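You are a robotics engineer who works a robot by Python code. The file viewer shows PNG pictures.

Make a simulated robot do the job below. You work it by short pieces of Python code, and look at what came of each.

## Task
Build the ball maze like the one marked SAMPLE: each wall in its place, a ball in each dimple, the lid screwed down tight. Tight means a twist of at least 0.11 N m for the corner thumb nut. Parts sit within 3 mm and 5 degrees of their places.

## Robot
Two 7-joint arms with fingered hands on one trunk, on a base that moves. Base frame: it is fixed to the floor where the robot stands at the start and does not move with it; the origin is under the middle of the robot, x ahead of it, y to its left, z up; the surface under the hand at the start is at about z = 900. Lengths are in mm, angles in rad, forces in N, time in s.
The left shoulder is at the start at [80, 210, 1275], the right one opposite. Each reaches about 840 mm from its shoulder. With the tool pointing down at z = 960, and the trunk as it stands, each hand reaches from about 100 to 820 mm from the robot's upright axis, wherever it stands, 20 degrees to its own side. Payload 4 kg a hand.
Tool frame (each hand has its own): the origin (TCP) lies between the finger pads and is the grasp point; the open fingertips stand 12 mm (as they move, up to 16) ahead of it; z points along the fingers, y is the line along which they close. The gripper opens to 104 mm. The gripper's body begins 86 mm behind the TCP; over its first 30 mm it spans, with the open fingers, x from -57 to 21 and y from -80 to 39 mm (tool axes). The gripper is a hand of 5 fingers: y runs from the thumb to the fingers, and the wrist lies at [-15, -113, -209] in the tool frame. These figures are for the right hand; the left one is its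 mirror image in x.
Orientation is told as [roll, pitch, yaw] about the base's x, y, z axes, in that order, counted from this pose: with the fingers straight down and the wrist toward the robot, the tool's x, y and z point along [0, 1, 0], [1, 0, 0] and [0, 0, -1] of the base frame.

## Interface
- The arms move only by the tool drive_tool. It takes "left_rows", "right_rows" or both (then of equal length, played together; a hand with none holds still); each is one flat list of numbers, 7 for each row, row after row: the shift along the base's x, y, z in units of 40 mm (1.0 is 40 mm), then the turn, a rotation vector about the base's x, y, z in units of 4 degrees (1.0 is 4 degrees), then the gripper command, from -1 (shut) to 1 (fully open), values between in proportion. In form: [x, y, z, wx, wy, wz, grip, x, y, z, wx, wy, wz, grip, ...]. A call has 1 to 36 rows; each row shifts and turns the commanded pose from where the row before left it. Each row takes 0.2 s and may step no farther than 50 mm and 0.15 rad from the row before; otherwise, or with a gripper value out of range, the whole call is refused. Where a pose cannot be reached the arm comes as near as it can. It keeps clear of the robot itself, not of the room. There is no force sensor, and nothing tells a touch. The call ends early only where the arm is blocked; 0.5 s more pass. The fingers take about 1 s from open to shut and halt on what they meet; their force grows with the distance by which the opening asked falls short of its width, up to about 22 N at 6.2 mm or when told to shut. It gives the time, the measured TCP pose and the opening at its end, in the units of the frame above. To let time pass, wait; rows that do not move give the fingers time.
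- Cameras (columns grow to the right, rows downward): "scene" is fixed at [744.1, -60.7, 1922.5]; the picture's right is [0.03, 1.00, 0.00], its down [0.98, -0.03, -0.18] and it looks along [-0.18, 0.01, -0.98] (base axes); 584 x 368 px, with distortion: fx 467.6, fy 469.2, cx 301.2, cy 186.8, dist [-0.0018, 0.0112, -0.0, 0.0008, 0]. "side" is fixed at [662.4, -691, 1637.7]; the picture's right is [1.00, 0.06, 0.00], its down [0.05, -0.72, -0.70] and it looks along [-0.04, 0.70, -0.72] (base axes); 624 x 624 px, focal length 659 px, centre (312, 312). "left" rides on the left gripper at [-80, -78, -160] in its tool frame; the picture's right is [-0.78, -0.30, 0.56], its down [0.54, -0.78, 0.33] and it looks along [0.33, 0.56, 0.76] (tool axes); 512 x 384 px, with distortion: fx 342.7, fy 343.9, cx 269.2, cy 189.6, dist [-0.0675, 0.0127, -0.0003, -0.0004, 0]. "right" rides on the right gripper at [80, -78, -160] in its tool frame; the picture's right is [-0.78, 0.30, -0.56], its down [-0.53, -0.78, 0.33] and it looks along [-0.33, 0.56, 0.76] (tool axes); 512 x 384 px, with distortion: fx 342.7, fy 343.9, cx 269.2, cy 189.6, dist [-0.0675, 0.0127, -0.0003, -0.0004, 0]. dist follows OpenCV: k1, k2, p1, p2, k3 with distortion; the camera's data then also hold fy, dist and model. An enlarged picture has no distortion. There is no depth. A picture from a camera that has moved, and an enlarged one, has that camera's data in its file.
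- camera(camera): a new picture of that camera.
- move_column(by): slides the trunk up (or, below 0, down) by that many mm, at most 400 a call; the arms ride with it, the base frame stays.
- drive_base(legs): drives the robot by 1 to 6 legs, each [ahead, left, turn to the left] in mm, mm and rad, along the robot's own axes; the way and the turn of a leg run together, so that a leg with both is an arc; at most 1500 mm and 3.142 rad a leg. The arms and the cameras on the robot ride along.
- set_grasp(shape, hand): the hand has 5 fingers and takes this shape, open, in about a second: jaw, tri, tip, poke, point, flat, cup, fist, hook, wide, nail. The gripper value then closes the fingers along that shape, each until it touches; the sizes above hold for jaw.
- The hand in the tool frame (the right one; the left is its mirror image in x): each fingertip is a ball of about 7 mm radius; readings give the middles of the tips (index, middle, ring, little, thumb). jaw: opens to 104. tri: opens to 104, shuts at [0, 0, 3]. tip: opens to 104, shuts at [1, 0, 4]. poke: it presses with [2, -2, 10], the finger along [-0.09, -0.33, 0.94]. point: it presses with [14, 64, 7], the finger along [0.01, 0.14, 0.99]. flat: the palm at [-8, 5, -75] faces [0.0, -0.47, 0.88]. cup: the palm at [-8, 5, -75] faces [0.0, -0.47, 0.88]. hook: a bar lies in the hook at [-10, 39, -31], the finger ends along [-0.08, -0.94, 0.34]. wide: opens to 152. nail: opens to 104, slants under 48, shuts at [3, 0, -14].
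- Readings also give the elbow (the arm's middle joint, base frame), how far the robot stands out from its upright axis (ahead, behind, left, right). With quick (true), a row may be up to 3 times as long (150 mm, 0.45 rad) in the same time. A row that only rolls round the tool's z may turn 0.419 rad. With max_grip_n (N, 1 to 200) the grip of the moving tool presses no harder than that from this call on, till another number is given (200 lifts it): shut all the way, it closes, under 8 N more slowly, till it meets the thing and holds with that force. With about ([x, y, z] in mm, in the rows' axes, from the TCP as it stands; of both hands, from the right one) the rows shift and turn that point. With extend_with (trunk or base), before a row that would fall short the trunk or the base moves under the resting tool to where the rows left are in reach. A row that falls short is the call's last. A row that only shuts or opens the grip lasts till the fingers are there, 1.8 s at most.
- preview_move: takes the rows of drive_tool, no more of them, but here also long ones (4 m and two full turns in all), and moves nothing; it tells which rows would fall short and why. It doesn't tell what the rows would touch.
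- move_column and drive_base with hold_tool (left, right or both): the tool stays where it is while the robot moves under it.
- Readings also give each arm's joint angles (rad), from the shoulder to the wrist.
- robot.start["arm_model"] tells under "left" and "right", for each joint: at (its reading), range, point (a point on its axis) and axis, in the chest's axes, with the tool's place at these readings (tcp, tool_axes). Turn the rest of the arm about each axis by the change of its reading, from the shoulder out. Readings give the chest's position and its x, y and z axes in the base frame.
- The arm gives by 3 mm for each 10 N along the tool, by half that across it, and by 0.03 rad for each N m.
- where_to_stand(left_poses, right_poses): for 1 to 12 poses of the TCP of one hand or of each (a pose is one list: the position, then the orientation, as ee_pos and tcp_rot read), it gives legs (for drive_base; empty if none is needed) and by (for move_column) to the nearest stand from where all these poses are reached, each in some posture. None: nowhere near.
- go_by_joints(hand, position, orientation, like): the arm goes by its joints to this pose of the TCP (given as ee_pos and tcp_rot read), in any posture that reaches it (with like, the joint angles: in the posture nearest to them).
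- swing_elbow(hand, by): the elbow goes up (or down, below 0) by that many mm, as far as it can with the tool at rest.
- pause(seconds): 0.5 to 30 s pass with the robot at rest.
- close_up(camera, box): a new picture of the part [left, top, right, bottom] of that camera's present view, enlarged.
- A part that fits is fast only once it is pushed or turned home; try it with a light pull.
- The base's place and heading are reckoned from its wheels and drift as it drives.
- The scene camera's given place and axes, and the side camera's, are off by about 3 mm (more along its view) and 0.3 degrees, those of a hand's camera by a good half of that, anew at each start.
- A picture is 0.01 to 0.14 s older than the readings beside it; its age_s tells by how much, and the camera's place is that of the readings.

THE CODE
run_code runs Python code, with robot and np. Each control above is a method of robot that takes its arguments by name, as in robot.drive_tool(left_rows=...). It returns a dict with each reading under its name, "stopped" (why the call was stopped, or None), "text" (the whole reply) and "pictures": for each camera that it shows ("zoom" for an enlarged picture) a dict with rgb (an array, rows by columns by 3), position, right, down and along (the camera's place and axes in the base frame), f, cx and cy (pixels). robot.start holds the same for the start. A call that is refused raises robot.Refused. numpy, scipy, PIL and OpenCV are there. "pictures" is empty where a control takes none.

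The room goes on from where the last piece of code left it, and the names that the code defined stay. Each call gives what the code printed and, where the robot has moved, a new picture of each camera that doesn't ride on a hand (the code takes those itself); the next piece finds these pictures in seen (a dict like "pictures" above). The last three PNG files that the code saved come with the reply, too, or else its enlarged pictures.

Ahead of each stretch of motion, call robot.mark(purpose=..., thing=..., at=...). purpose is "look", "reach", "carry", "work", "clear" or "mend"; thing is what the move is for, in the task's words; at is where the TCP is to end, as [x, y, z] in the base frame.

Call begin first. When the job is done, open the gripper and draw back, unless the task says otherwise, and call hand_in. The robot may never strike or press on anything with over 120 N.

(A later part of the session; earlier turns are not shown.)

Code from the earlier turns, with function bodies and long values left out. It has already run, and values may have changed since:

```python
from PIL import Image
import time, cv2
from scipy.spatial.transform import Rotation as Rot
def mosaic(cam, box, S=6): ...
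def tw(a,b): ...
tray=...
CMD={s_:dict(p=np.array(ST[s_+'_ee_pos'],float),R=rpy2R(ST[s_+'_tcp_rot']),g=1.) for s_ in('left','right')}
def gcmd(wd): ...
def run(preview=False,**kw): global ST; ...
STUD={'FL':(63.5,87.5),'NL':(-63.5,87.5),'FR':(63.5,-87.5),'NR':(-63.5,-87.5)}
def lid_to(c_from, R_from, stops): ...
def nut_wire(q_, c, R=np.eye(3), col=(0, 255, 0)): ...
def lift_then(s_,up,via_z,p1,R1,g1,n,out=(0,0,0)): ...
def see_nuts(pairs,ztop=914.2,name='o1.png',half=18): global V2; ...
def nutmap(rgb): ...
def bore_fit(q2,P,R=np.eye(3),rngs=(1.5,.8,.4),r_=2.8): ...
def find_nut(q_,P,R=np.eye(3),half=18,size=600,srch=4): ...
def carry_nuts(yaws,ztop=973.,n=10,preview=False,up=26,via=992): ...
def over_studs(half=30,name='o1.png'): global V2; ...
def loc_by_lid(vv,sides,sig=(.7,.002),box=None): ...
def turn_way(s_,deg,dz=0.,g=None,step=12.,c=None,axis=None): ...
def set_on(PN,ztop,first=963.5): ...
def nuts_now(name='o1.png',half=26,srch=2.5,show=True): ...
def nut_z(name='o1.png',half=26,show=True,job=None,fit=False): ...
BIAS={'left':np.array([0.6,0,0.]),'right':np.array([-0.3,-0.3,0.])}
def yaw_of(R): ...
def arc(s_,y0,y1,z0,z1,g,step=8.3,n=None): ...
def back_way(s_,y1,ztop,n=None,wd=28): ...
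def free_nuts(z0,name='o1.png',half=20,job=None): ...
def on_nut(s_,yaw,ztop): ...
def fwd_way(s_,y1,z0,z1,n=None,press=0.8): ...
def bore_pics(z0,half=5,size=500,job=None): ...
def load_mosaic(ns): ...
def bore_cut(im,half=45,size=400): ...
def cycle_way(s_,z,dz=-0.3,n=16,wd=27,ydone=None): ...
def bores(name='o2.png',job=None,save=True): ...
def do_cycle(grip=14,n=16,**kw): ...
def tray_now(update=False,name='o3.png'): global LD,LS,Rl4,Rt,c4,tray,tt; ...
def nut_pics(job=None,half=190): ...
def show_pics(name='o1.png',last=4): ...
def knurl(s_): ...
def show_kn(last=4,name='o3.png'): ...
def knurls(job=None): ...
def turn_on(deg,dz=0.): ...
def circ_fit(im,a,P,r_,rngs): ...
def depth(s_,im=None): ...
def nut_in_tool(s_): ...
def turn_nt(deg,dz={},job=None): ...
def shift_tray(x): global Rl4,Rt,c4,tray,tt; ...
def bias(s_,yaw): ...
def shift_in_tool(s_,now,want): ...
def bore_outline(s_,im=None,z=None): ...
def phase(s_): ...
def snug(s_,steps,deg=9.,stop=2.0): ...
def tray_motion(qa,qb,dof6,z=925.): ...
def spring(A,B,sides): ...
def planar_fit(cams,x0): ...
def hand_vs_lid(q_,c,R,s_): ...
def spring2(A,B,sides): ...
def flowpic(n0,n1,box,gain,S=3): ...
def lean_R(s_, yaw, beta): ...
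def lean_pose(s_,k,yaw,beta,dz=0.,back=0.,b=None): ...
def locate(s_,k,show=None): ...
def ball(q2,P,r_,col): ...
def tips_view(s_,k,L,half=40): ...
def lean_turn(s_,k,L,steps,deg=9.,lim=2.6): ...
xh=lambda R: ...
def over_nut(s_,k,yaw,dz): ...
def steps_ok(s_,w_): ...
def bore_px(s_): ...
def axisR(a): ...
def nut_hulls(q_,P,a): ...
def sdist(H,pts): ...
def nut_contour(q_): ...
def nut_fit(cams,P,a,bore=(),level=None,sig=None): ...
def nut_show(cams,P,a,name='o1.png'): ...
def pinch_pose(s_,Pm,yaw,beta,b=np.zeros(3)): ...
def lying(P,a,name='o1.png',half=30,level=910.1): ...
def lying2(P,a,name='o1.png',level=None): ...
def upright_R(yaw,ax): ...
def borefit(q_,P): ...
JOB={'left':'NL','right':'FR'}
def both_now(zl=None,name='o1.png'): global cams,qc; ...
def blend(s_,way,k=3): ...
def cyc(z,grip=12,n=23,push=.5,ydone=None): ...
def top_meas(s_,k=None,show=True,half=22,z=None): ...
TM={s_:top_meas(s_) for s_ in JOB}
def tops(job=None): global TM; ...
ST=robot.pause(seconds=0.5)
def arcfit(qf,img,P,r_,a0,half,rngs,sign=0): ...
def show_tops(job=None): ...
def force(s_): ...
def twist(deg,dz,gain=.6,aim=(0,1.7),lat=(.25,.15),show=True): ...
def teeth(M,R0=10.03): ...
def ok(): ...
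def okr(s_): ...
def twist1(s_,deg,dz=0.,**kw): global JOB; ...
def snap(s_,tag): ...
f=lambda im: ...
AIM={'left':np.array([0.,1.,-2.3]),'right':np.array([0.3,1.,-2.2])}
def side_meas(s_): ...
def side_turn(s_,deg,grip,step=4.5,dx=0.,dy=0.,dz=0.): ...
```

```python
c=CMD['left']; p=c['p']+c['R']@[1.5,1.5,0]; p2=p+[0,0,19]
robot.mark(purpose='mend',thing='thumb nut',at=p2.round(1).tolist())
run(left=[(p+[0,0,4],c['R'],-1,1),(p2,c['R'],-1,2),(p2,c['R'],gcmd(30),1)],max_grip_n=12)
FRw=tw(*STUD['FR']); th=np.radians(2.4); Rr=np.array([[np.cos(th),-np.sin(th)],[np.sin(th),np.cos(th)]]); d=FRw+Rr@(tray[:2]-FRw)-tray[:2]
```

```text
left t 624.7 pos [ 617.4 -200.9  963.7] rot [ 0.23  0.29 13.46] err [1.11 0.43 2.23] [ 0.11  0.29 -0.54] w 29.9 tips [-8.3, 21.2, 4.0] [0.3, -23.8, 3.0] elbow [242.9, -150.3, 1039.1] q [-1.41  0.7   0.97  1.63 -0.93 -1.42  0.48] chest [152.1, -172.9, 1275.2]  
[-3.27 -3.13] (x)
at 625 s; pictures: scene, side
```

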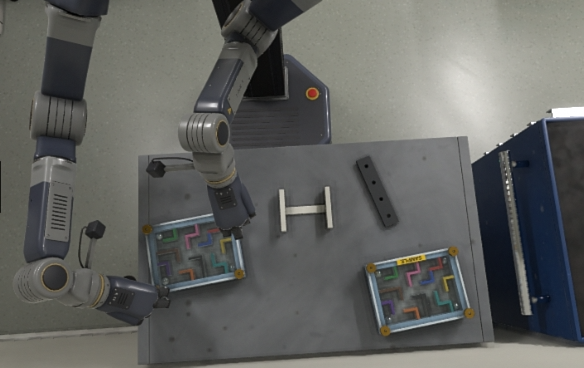

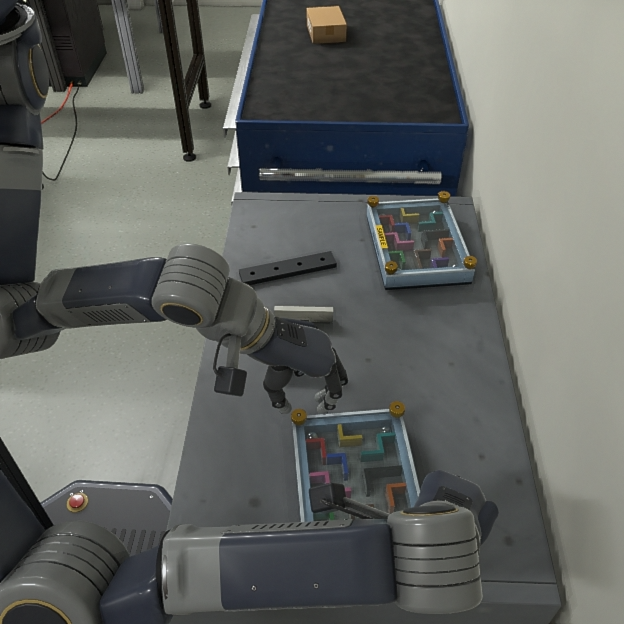

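```python
shift_tray([d[0],d[1],th]); tray_now(update=True); tray_now(update=True); print(tray,np.degrees(tray[2]),{k:tw(*STUD[k]).round(1) for k in STUD})
TM['left']=top_meas('left'); teeth(TM['left']); side_meas('right'); show_tops()
```

```text
tray moved [-0.09  1.04] 0.07 deg [90, 84] [93, 86]
tray moved [-0.33  2.04] -0.02 deg [143, 120] [145, 123]
[ 688.76 -282.85    0.16  912.16] 8.984903399073705 {'FL': array([ 737.8, -186.5]), 'NL': array([ 612.4, -206.3]), 'FR': array([ 765.1, -359.4]), 'NR': array([ 639.7, -379.2])}
left d [-1.12 -1.63  1.49] [-0.05 -0.09  0.01] {'F': 21, 'N': 35, 'L': 29} of 85
  left NL: nut top in tool [-2.17 -6.59 17.16] tips about the nut: r [28.5 30.2 17.4] h [13.2 13.2 14.2] | true-cmd [ 0.1 -1.5  4.6] yaw 13.5
    teeth at 12.76 (amp 0.22, rms 0.13); nut in tool [-2.36 -7.25 17.16]
right d [-0.06  1.86  0.18] [ 0.05 -0.01  0.1 ] {'F': 38, 'R': 38} of 77
  right FR: nut top in tool [ 2.21  1.74 -2.37] tips about the nut: r [15.5 16.7 14.1] h [-6.9 -5.  -5.1] | true-cmd [-0.9  0.9  3.2] yaw 68.0
    teeth at 10.64 (amp 0.17, rms 0.64); nut in tool [ 2.14  3.54 -2.37]
    depth 0.784 (fit 0.04 0.02), bore teeth 4.07, bore in tool [ 2.18  3.67 -2.37] tips [[8.5, 15.9, 4.5], [-9.0, 14.1, 2.6], [1.4, -12.3, 2.7]]
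at 625 s; pictures: o3.png, o1.png
```

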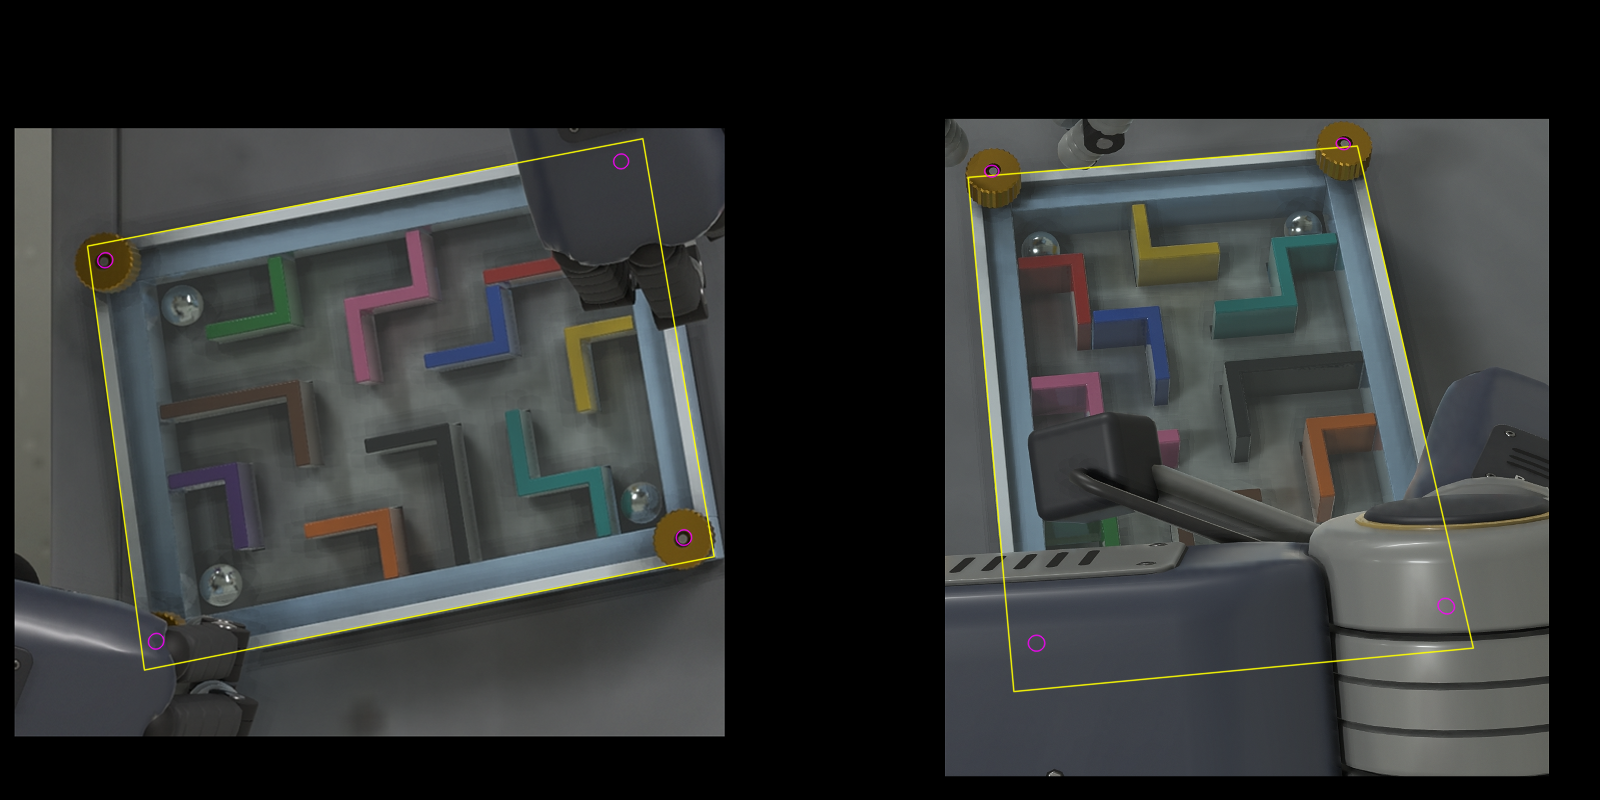

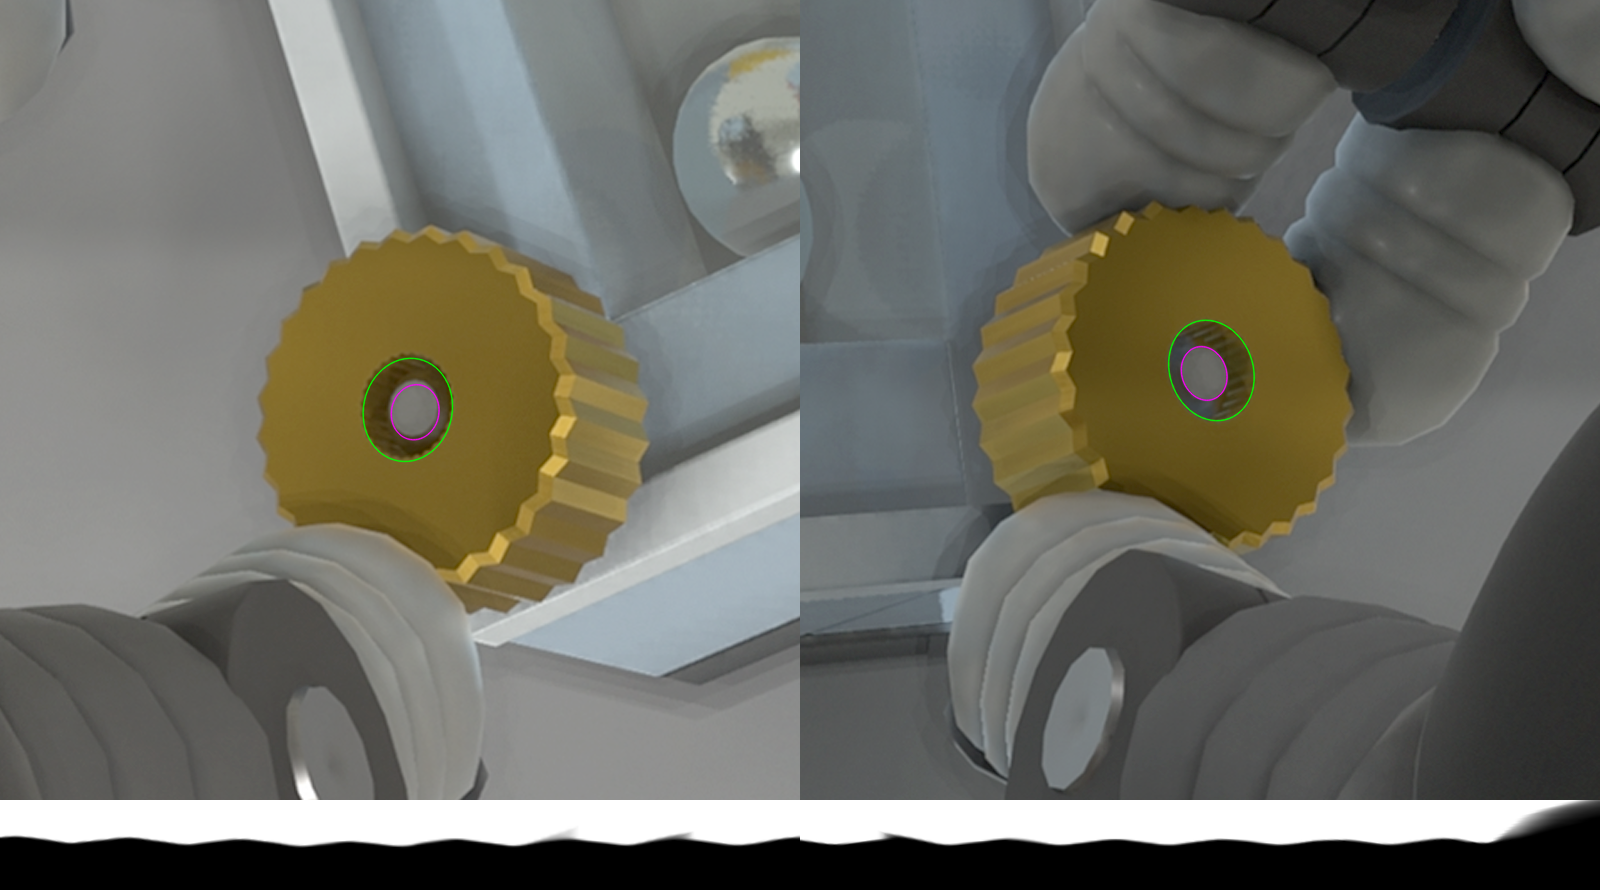

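```python
BIAS['left']=np.array([0.9,-1.0,3.9]); g=gcmd(28)
c=CMD['left']; pl,Rl=on_nut('left',45,947.85); ph_,Rh=on_nut('left',38,964.)
wl=[(ph_,Rh,g,3),(pl+[0,0,8],Rl,g,1),(pl,Rl,g,2),(pl,Rl,g,1)]
c=CMD['right']; p=c['p']+c['R']@(TM['right']['rb']-AIM['right']); A=p+c['R']@np.r_[AIM['right'][:2],0]; Rd=Rot.from_rotvec([0,0,np.radians(5)]).as_matrix()
wr=[(c['p'],c['R'],-1,3),(c['p'],c['R'],gcmd(26),2),(A+Rd@(p-A),Rd@c['R'],gcmd(26),2)]
robot.mark(purpose='reach',thing='thumb nuts',at=pl.round(1).tolist()); run(left=wl,right=wr)
for s_ in JOB: side_meas(s_)
show_tops()
```

```text
left t 626.6 pos [ 610.3 -205.6  946.4] rot [ 0.    0.06 44.4 ] err [1.52 0.54 3.7 ] [-0.09 -0.   -0.6 ] w 28.1 tips [-8.5, 20.9, 4.1] [0.0, -21.7, 2.6] elbow [251.1, -171.7, 1062.7] q [-1.4   0.81  0.97  1.37 -1.26 -1.56  1.1 ] chest [152.4, -173.5, 1276.1]  
right t 626.6 pos [ 764.1 -361.2  946.1] rot [ 0.29 -0.4  72.94] err [-0.66 -1.48  2.82] [ 0.42  0.11 -0.07] w 24.9 tips [8.2, 19.6, 4.0] [0.8, -19.4, 2.8] elbow [446.7, -495.6, 1101.1] q [ 0.43  1.01 -0.66  0.81  1.16 -1.47 -1.23] chest [152.4, -173.5, 1276.1]  
left d [ 0.92 -0.09 -0.1 ] [ 0.02 -0.07 -0.1 ] {'N': 21, 'L': 32} of 71
  left NL: nut top in tool [ 0.2  -0.75 -2.81] tips about the nut: r [23.3 23.5 21. ] h [-6.9 -6.9 -5.4] | true-cmd [2.3 0.1 3.4] yaw 44.3
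    teeth at 0.10 (amp 0.16, rms 0.11); nut in tool [-0.36 -0.17 -2.81]
    depth 0.788 (fit 0.02 0.02), bore teeth 6.36, bore in tool [-0.35  0.03 -2.81] tips [[-8.5, 20.9, 4.1], [9.3, 20.9, 4.1], [0.0, -21.7, 2.6]]
right d [0.16 0.19 0.15] [-0.02 -0.01  0.1 ] {'F': 36, 'R': 37} of 74
  right FR: nut top in tool [ 1.88  0.96 -2.07] tips about the nut: r [19.7 20.3 20.4] h [-6.1 -5.5 -4.9] | true-cmd [-0.1 -1.2  3.3] yaw 73.0
    teeth at 10.33 (amp 0.17, rms 0.09); nut in tool [ 0.96  1.27 -2.07]
    depth 0.771 (fit 0.05 0.02), bore teeth 3.81, bore in tool [ 0.97  1.42 -2.07] tips [[8.2, 19.6, 4.0], [-9.3, 17.9, 3.4], [0.8, -19.4, 2.8]]
at 627 s; pictures: scene, side, o1.png
```

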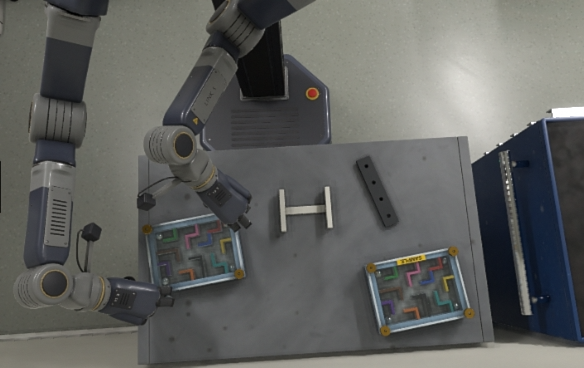

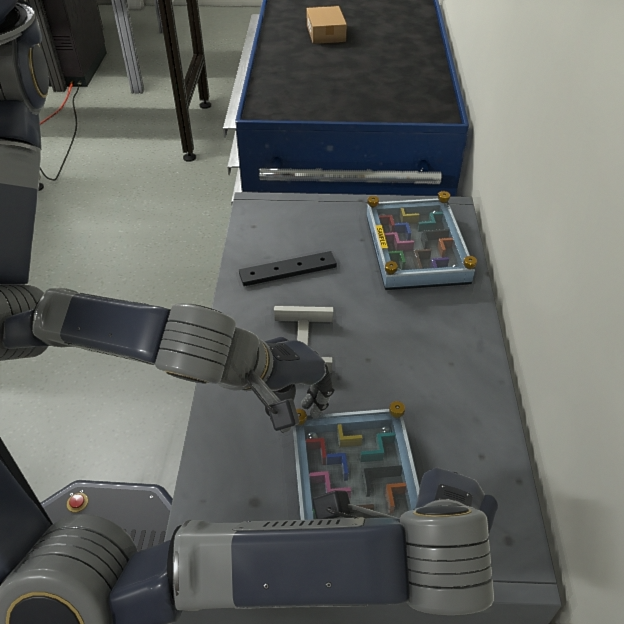

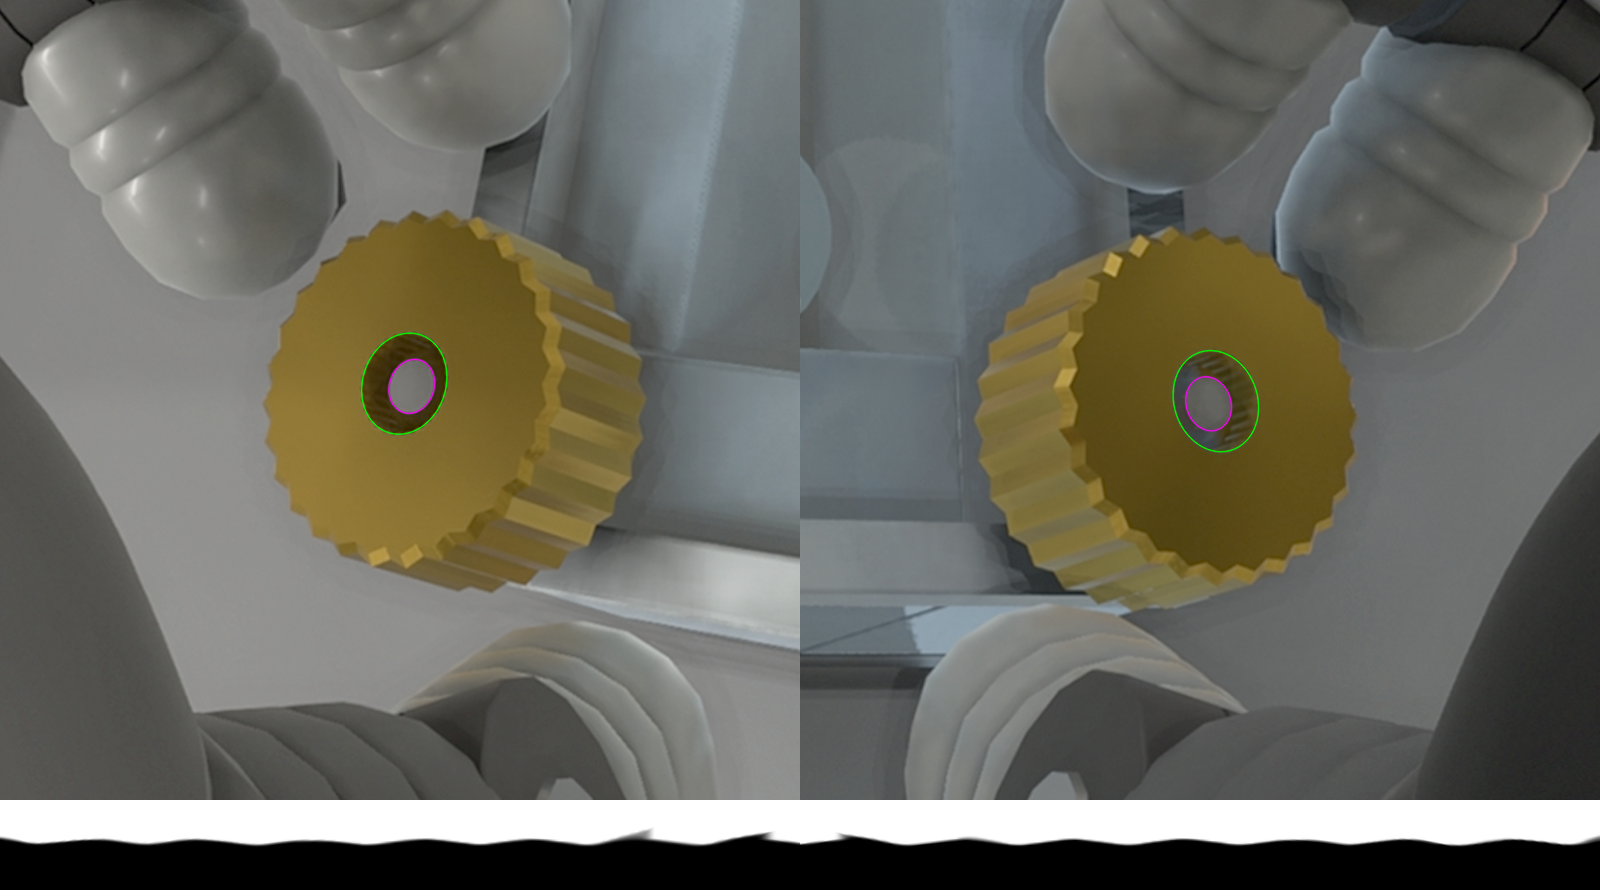

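```python
ways={}
for s_ in JOB:
    c=CMD[s_]; p=c['p']+c['R']@np.r_[.8*(TM[s_]['rb']-AIM[s_])[:2],0]; ways[s_]=[(p,c['R'],c['g'],1),(p,c['R'],-1,1)]
robot.mark(purpose='work',thing='thumb nuts',at=p.round(1).tolist()); run(**ways,max_grip_n=12)
for s_ in JOB: side_meas(s_)
def okg(s_): r=TM[s_]['rb']; return np.hypot(r[0]-AIM[s_][0],r[1]-1.5)<2.2 and r[2]<-.8
if okg('left') and okg('right'):
    side_turn('right',12,17,step=6.)
    if okg('right'): side_turn('right',10,200,step=5.)
show_tops()
```

```text
left t 628.3 pos [ 610.7 -206.9  945.5] rot [ 0.   -0.06 44.4 ] err [2.38 0.11 2.8 ] [-0.01 -0.08 -0.6 ] w 11.2 tips [-9.4, 11.6, 4.3] [0.5, -14.2, 3.7] elbow [246.8, -173.5, 1062.8] q [-1.4   0.81  0.96  1.37 -1.26 -1.56  1.1 ] chest [152.2, -173.6, 1276.1]  
right t 628.3 pos [ 763.7 -361.2  946. ] rot [ 0.23 -0.4  72.77] err [-0.62 -1.84  2.72] [ 0.41  0.06 -0.24] w 10.1 tips [9.3, 13.1, 3.7] [-0.2, -13.9, 3.9] elbow [447.7, -495.0, 1103.4] q [ 0.43  1.01 -0.66  0.81  1.16 -1.47 -1.23] chest [152.2, -173.6, 1276.1]  
left d [0.27 0.12 0.07] [ 0.01 -0.03  0.01] {'N': 19, 'L': 33} of 72
  left NL: nut top in tool [ 1.01 -0.17 -2.56] tips about the nut: r [15.7 14.9 14. ] h [-6.9 -6.9 -6.3] | true-cmd [ 2.9 -0.   3.6] yaw 44.4
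    teeth at 12.63 (amp 0.17, rms 0.83); nut in tool [ 0.33  0.45 -2.56]
    depth 0.801 (fit 0.03 0.02), bore teeth 6.45, bore in tool [ 0.34  0.65 -2.56] tips [[-9.4, 11.6, 4.3], [8.0, 13.0, 4.3], [0.5, -14.2, 3.7]]
right d [0.05 0.17 0.07] [-0.03 -0.01  0.1 ] {'F': 36, 'R': 36} of 73
  right FR: nut top in tool [ 1.48  1.17 -2.27] tips about the nut: r [14.3 15.9 15.2] h [-6.  -6.9 -6.2] | true-cmd [-0.1 -1.6  3.1] yaw 72.9
    teeth at 10.62 (amp 0.18, rms 0.41); nut in tool [ 0.58  1.46 -2.27]
    depth 0.772 (fit 0.05 0.02), bore teeth 3.82, bore in tool [ 0.58  1.58 -2.27] tips [[9.3, 13.1, 3.7], [-9.2, 12.9, 4.6], [-0.2, -13.9, 3.9]]
right t 629.2 pos [ 762.2 -361.9  946.7] rot [ 0.46  0.   61.19] err [-1.9  -2.57  3.42] [0.18 0.36 0.18] w 10.2 tips [9.3, 13.1, 3.7] [-0.5, -13.2, 3.0] elbow [430.0, -499.0, 1083.7] q [ 0.47  0.93 -0.66  0.97  1.07 -1.4  -0.99] chest [151.9, -173.4, 1276.1]  
right d [0.43 0.51 0.35] [-0.04 -0.01 -0.04] {'F': 38, 'R': 37} of 76
  right FR: nut top in tool [ 0.52  1.52 -1.77] tips about the nut: r [14.5 15.  14.8] h [-5.5 -6.4 -4.8] | true-cmd [-1.2 -1.7  3.6] yaw 61.1
    teeth at 10.56 (amp 0.18, rms 0.49); nut in tool [-0.37  1.83 -1.77]
    depth 0.820 (fit 0.05 0.02), bore teeth 4.01, bore in tool [-0.41  1.95 -1.77] tips [[9.3, 13.1, 3.7], [-9.2, 12.9, 4.6], [-0.5, -13.2, 3.0]]
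    => hand 11.7, nut -0.2, past seat 58.8
right t 630.0 pos [ 761.8 -362.   946.5] rot [ 0.46 -0.34 51.05] err [-2.13 -2.72  3.22] [0.51 0.09 0.04] w 10.4 tips [8.5, 11.3, 4.0] [-3.5, -11.7, 3.8] elbow [415.4, -503.2, 1073.4] q [ 0.51  0.88 -0.7   1.08  0.99 -1.33 -0.78] chest [151.4, -174.1, 1275.4]  
right d [-0.27  0.49 -0.17] [-0.1  -0.02  0.08] {'F': 37, 'R': 34} of 72
  right FR: nut top in tool [ 0.96  1.45 -2.83] tips about the nut: r [12.4 15.4 13.9] h [-6.8 -6.7 -6.6] | true-cmd [-0.9 -1.9  2.5] yaw 51.1
    teeth at 10.30 (amp 0.16, rms 0.18); nut in tool [-0.03  1.81 -2.83]
    depth 0.805 (fit 0.04 0.02), bore teeth 3.95, bore in tool [ 0.    1.88 -2.83] tips [[8.5, 11.3, 4.0], [-10.1, 12.2, 3.9], [-3.5, -11.7, 3.8]]
    => hand 10.0, nut 0.1, past seat 58.9
at 630 s; pictures: scene, side, o1.png
```

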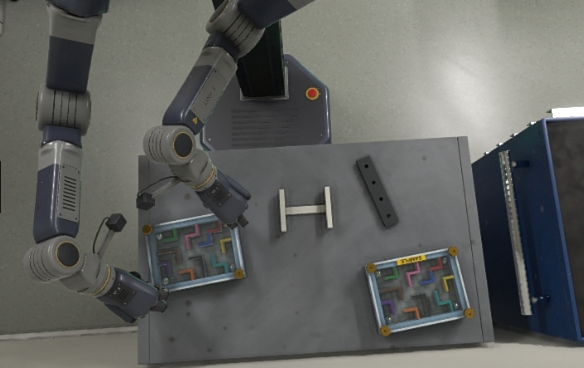

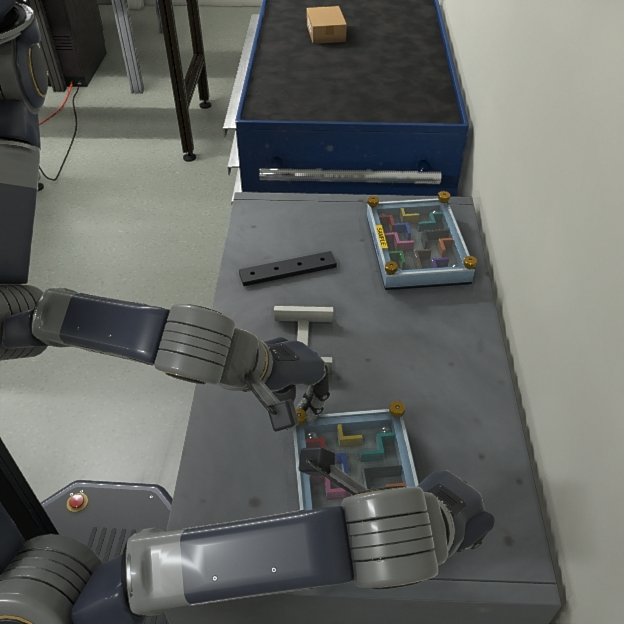

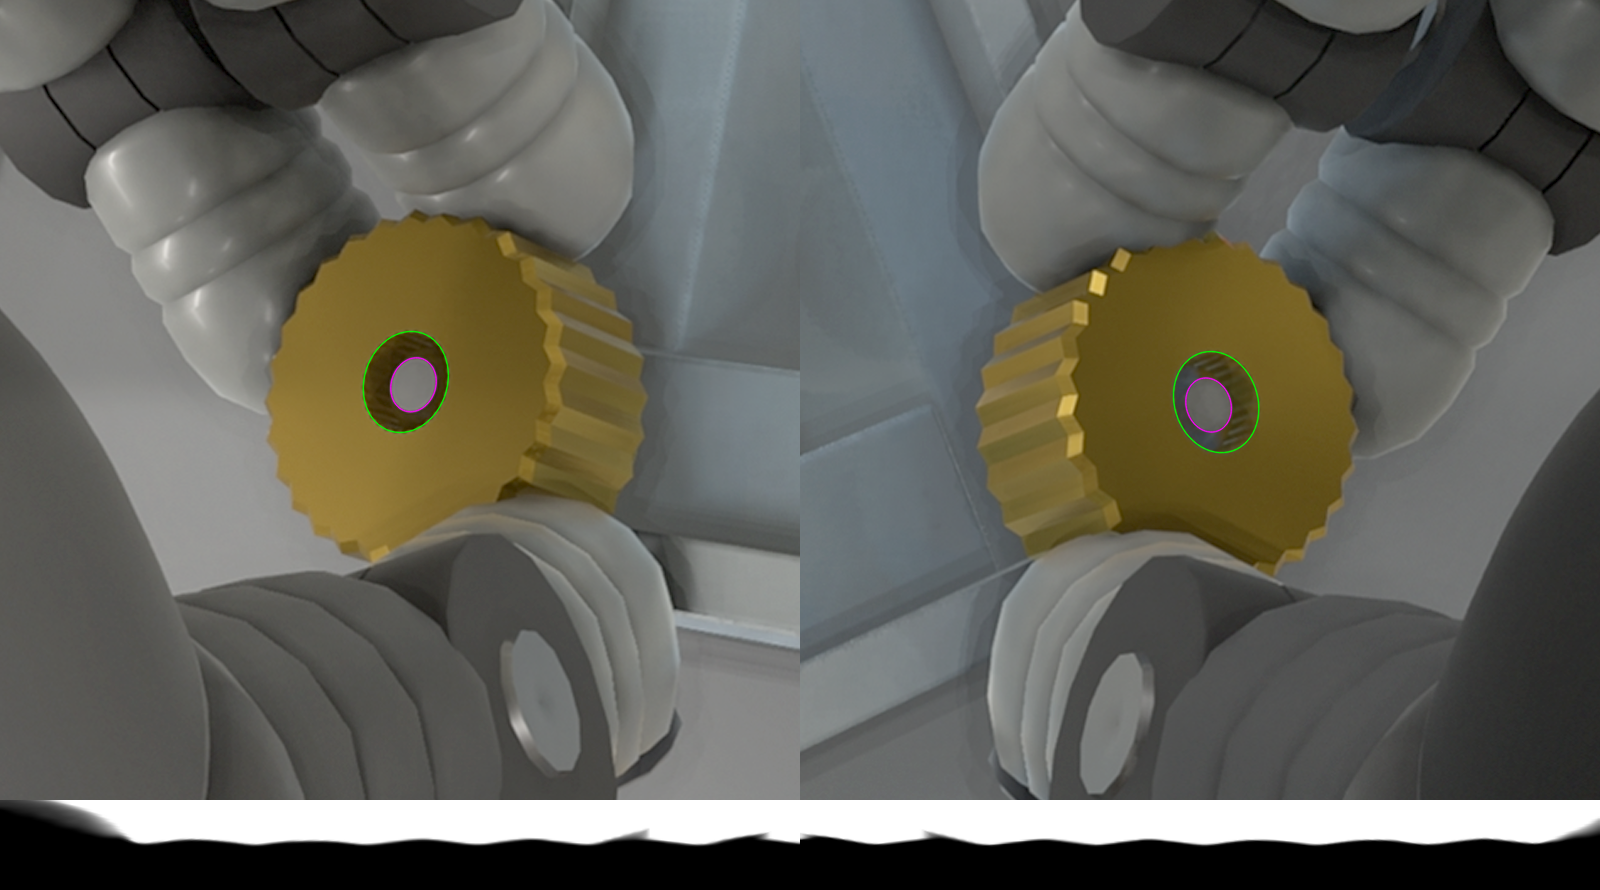

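```python
for i in range(2):
    dn=side_turn('right',8,200,step=4.)
    if not okg('right') or dn<1.0: break
show_tops({'right':'FR'})
```

```text
right t 630.8 pos [ 762.1 -362.3  946.3] rot [ 0.23 -0.23 43.14] err [-1.7  -3.09  3.02] [ 0.28 -0.06  0.14] w 9.0 tips [9.5, 12.1, 4.0] [-2.6, -12.5, 2.2] elbow [403.4, -497.1, 1062.0] q [ 0.52  0.83 -0.7   1.17  0.89 -1.29 -0.61] chest [151.7, -174.4, 1275.4]  
right d [0.7  0.36 0.43] [-0.07 -0.04 -0.04] {'F': 39, 'R': 28} of 68
  right FR: nut top in tool [ 1.58  1.68 -2.75] tips about the nut: r [13.1 15.8 14.8] h [-6.8 -6.1 -5. ] | true-cmd [-0.8 -2.5  2.6] yaw 43.1
    teeth at 10.32 (amp 0.17, rms 0.11); nut in tool [ 0.63  2.16 -2.75]
    depth 0.813 (fit 0.04 0.02), bore teeth 3.73, bore in tool [ 0.62  2.21 -2.75] tips [[9.5, 12.1, 4.0], [-10.4, 12.0, 3.3], [-2.6, -12.5, 2.2]]
    => hand 8.1, nut 0.2, past seat 59.1
at 631 s; pictures: scene, side, o1.png
```

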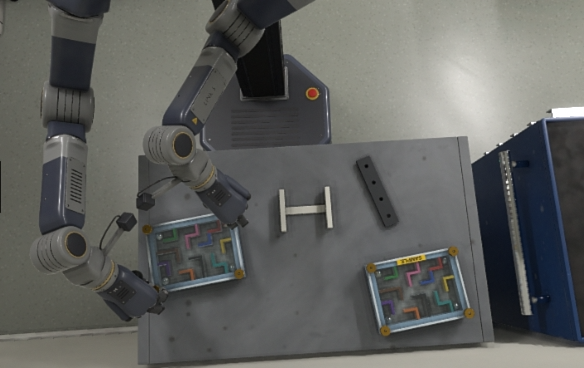

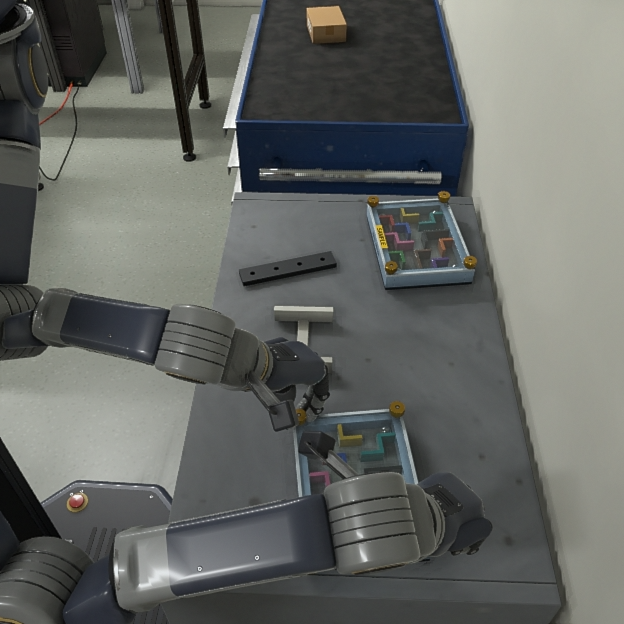

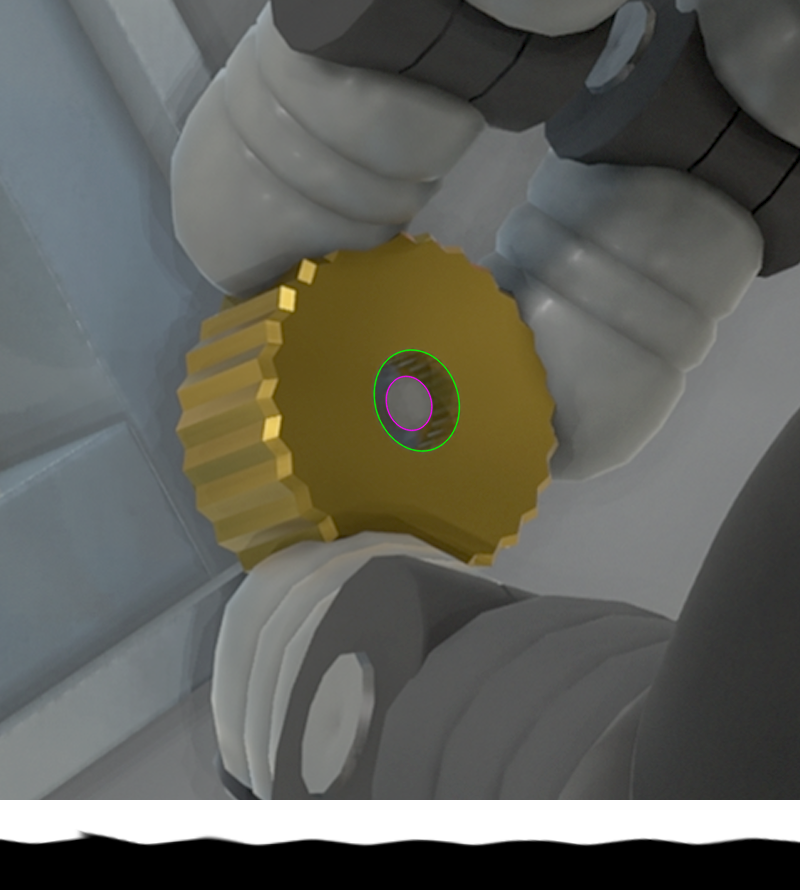

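```python
for s_ in JOB:
    for i in range(2):
        try: phase(s_)
        except Exception as e: print(s_,e)
side_meas('left'); print(ST['left_fingertips'])
```

```text
left: nut at 2.61, hand yaw 44.4, nut in hand 9.64, tips [[-9.4, 11.6], [8.0, 13.0], [0.5, -14.2]] ; left tip depth 0.833 (aside 0.00; dr 0.04 0.08)
left: nut at 2.65, hand yaw 44.4, nut in hand 9.67, tips [[-9.4, 11.6], [8.0, 13.0], [0.5, -14.2]] ; left tip depth 0.835 (aside 0.00; dr 0.04 0.08)
right: nut at 12.74, hand yaw 43.1, nut in hand 8.16, tips [[9.5, 12.1], [-10.4, 12.0], [-2.6, -12.5]] ; right tip depth 0.822 (aside -0.01; dr 0.01 0.03)
right: nut at 12.67, hand yaw 43.1, nut in hand 8.10, tips [[9.5, 12.1], [-10.4, 12.0], [-2.6, -12.5]] ; right tip depth 0.825 (aside -0.01; dr 0.01 0.03)
left d [0.22 0.08 0.04] [ 0.   -0.01  0.04] {'N': 20, 'L': 34} of 64
  left NL: nut top in tool [ 1.02 -0.16 -2.53] tips about the nut: r [15.7 14.9 14. ] h [-6.8 -6.8 -6.2] | true-cmd [ 2.9 -0.   3.7] yaw 44.4
    teeth at 12.73 (amp 0.17, rms 0.82); nut in tool [ 0.33  0.41 -2.53]
    depth 0.791 (fit 0.03 0.02), bore teeth 6.49, bore in tool [ 0.34  0.61 -2.53] tips [[-9.4, 11.6, 4.3], [8.0, 13.0, 4.3], [0.5, -14.2, 3.7]]
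[[-9.4, 11.6, 4.3], [8.0, 13.0, 4.3], [24.3, -5.6, -64.4], [37.4, -5.4, -70.5], [0.5, -14.2, 3.7]]
at 631 s; pictures: 5041_zoom.png, 5042_zoom.png, 5043_zoom.png
```

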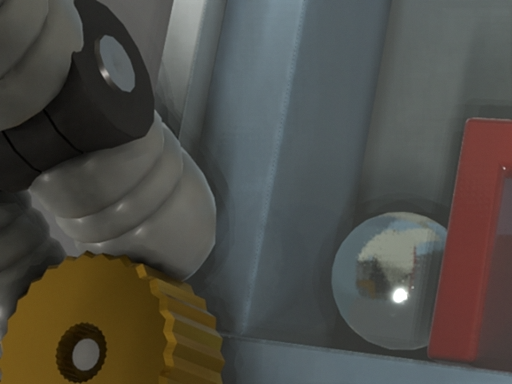

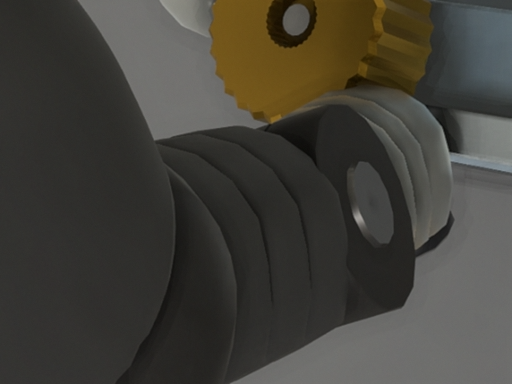

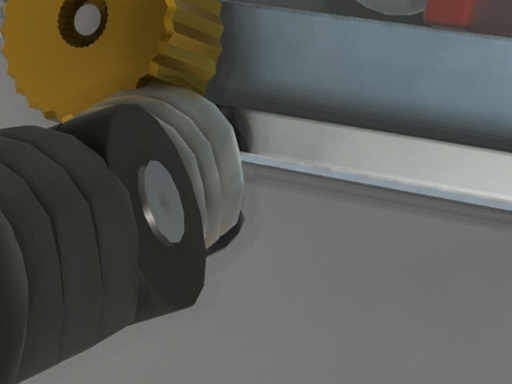

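```python
H0=mosaic('right',[0,0,512,384],3); HL0=mosaic('left',[0,0,512,384],3)
c=CMD['right']; robot.mark(purpose='clear',thing='thumb nut',at=c['p'].round(1).tolist())
run(right=[(c['p'],c['R'],gcmd(30),1)],max_grip_n=12)
H1=mosaic('right',[0,0,512,384],3); HL1=mosaic('left',[0,0,512,384],3)
g=lambda m:cv2.cvtColor((255*(m['rgb']/255.)**.7).astype(np.uint8),cv2.COLOR_RGB2GRAY)
a,b=g(H0),g(H1); h=min(a.shape[0],b.shape[0]); w=min(a.shape[1],b.shape[1]); print(H0['cx'],H1['cx'],H0['f'],H1['f'])
Image.fromarray(np.dstack([a[:h,:w],b[:h,:w],b[:h,:w]])).save('o1.png')
side_meas('right')
```

```text
right t 632.3 pos [ 762.8 -361.   947.5] rot [ 0.23 -0.34 43.14] err [-1.   -1.79  4.22] [ 0.36 -0.14  0.14] w 30.5 tips [9.0, 22.4, 4.3] [-0.4, -22.9, 2.7] elbow [407.1, -499.9, 1063.9] q [ 0.52  0.83 -0.7   1.17  0.89 -1.29 -0.61] chest [151.5, -173.8, 1275.4]  
816.2413632045599 816.2413632045599 980.85625 980.85625
right d [-0.15 -0.38 -0.08] [-0.14 -0.04  0.03] {'F': 42, 'R': 25} of 69
  right FR: nut top in tool [ 1.05  0.76 -1.88] tips about the nut: r [23.1 23.6 23.7] h [-6.2 -6.4 -4.6] | true-cmd [-0.5 -1.5  3.5] yaw 43.1
    teeth at 10.33 (amp 0.17, rms 0.10); nut in tool [ 0.09  1.26 -1.87]
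    depth 0.770 (fit 0.05 0.03), bore teeth 3.68, bore in tool [ 0.1   1.31 -1.87] tips [[9.0, 22.4, 4.3], [-9.2, 22.0, 4.5], [-0.4, -22.9, 2.7]]
at 632 s; pictures: scene, side, o1.png
```

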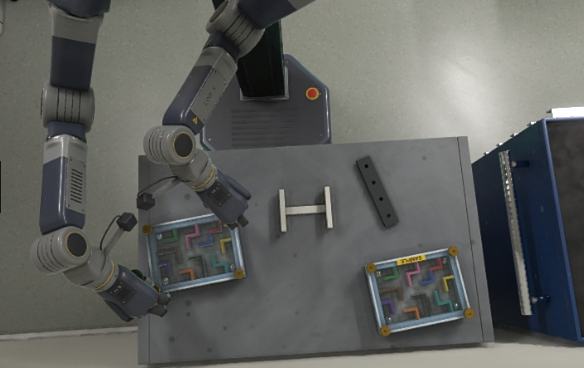

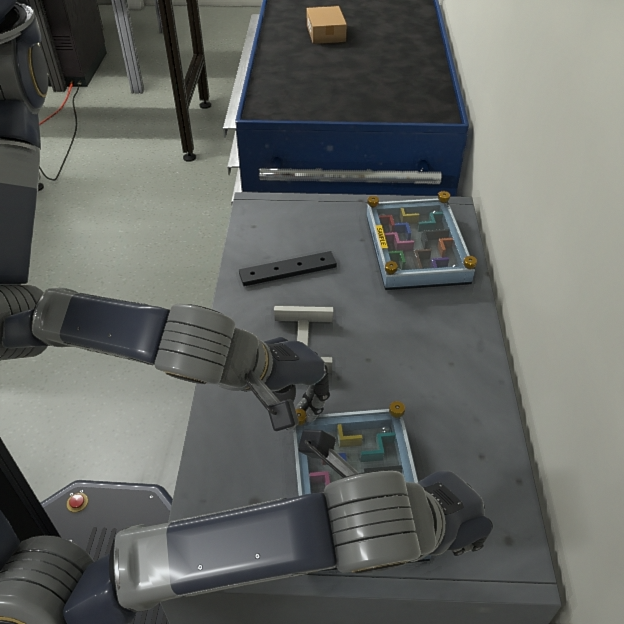

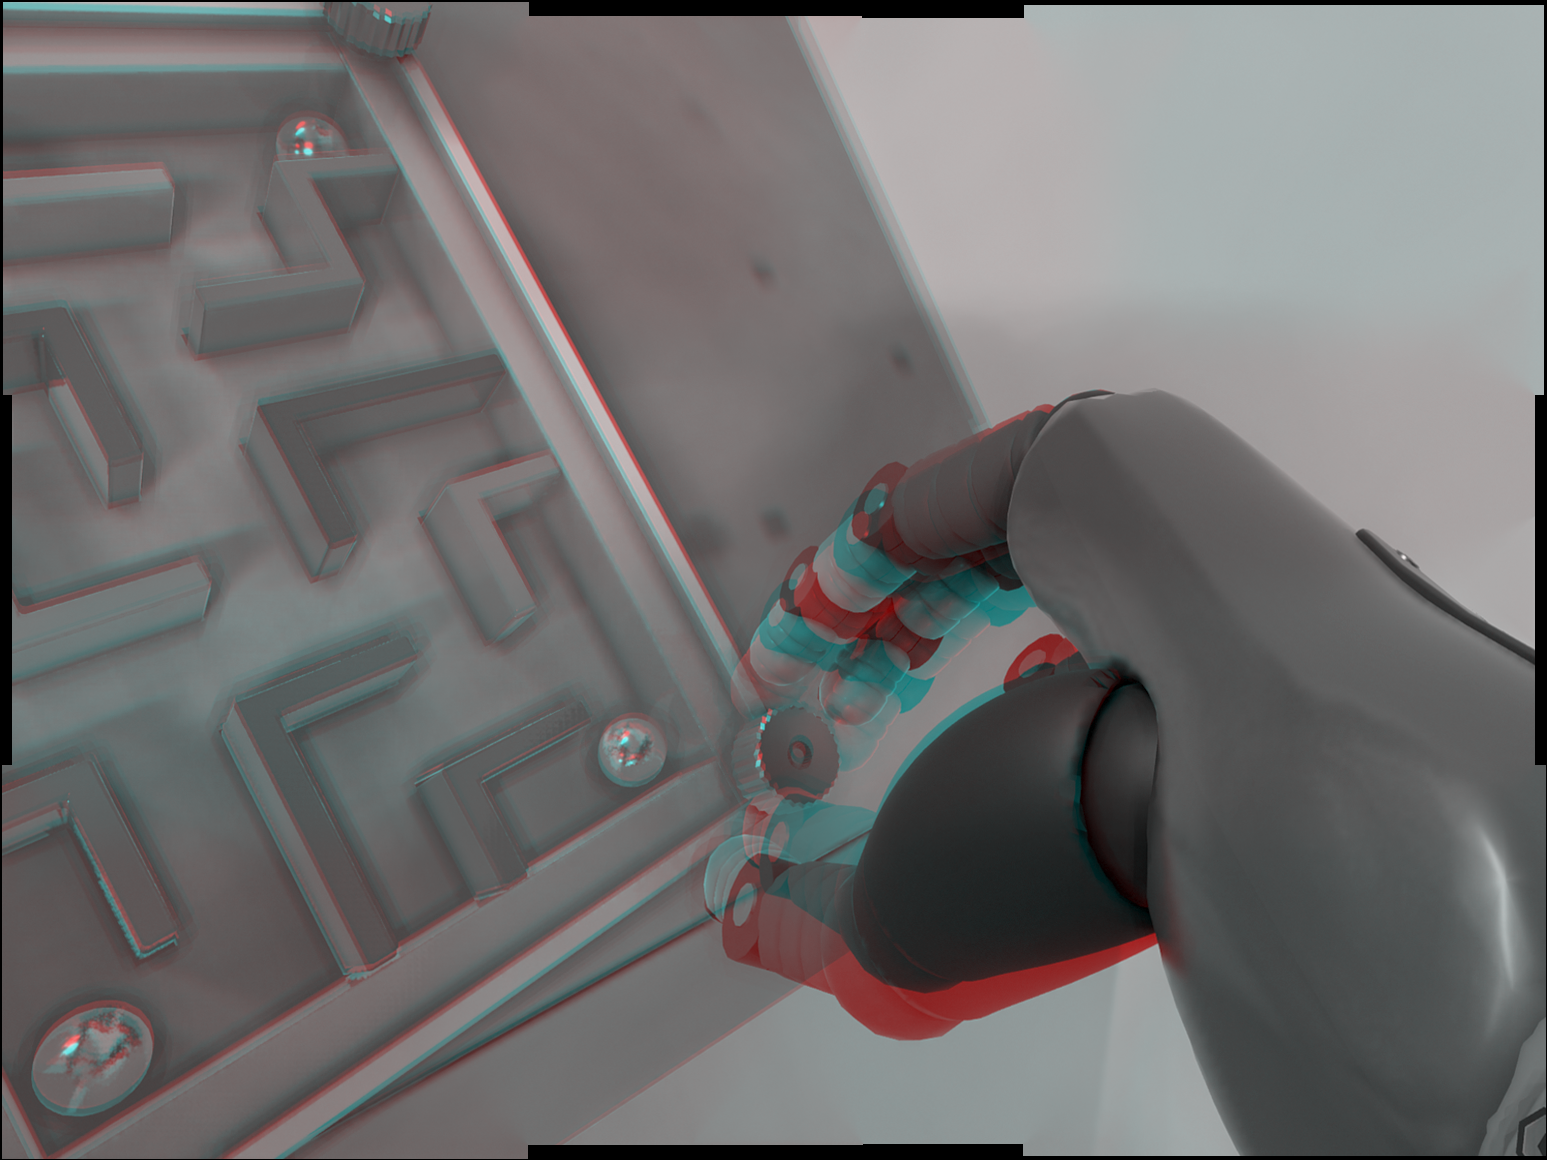

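```python
c=CMD['right']; r=TM['right']['rb']; A=c['p']+c['R']@np.r_[r[:2],0]; g7=gcmd(7.)
def pose_r(dyaw,dz): 
    R=Rot.from_rotvec([0,0,np.radians(dyaw)]).as_matrix()@c['R']; return A-R@[0,1.1,0]+[0,0,dz],R
w=[(*pose_r(4,7),c['g'],1),(*pose_r(12,14.5),c['g'],1),(*pose_r(20,14.5),gcmd(18),1),(*pose_r(27,14.5),g7,1),(*pose_r(27,14.),g7,2)]
robot.mark(purpose='reach',thing='thumb nut',at=w[-1][0].round(1).tolist()); run(right=w,max_grip_n=200)
TM['right']=top_meas('right'); teeth(TM['right']); print(TM['right']['T']); show_tops({'right':'FR'})
```

```text
right t 634.0 pos [ 762.6 -363.   960.8] rot [ 0.17 -0.23 70.02] err [-1.69 -3.68  3.52] [0.25 0.02 0.01] w 7.4 tips [8.3, 6.7, 3.1] [0.2, -5.0, 1.3] elbow [443.6, -500.3, 1104.1] q [ 0.45  1.01 -0.66  0.88  1.15 -1.48 -1.14] chest [151.7, -173.8, 1275.4]  
right d [0.39 0.81 0.38] [ 0.   -0.01  0.04] {'F': 44, 'R': 36} of 84
  right FR: nut top in tool [ 1.05  1.26 11.92] tips about the nut: r [ 9.1 11.1  6.3] h [ 8.8 10.1 10.6] | true-cmd [-0.5 -1.7  3.3] yaw 70.1
    teeth at 10.12 (amp 0.17, rms 0.08); nut in tool [ 0.07  1.5  11.92]
[[ 8.3  6.7  3.1]
 [-8.5  7.   1.8]
 [ 0.2 -5.   1.3]]
at 634 s; pictures: scene, side, o1.png
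```

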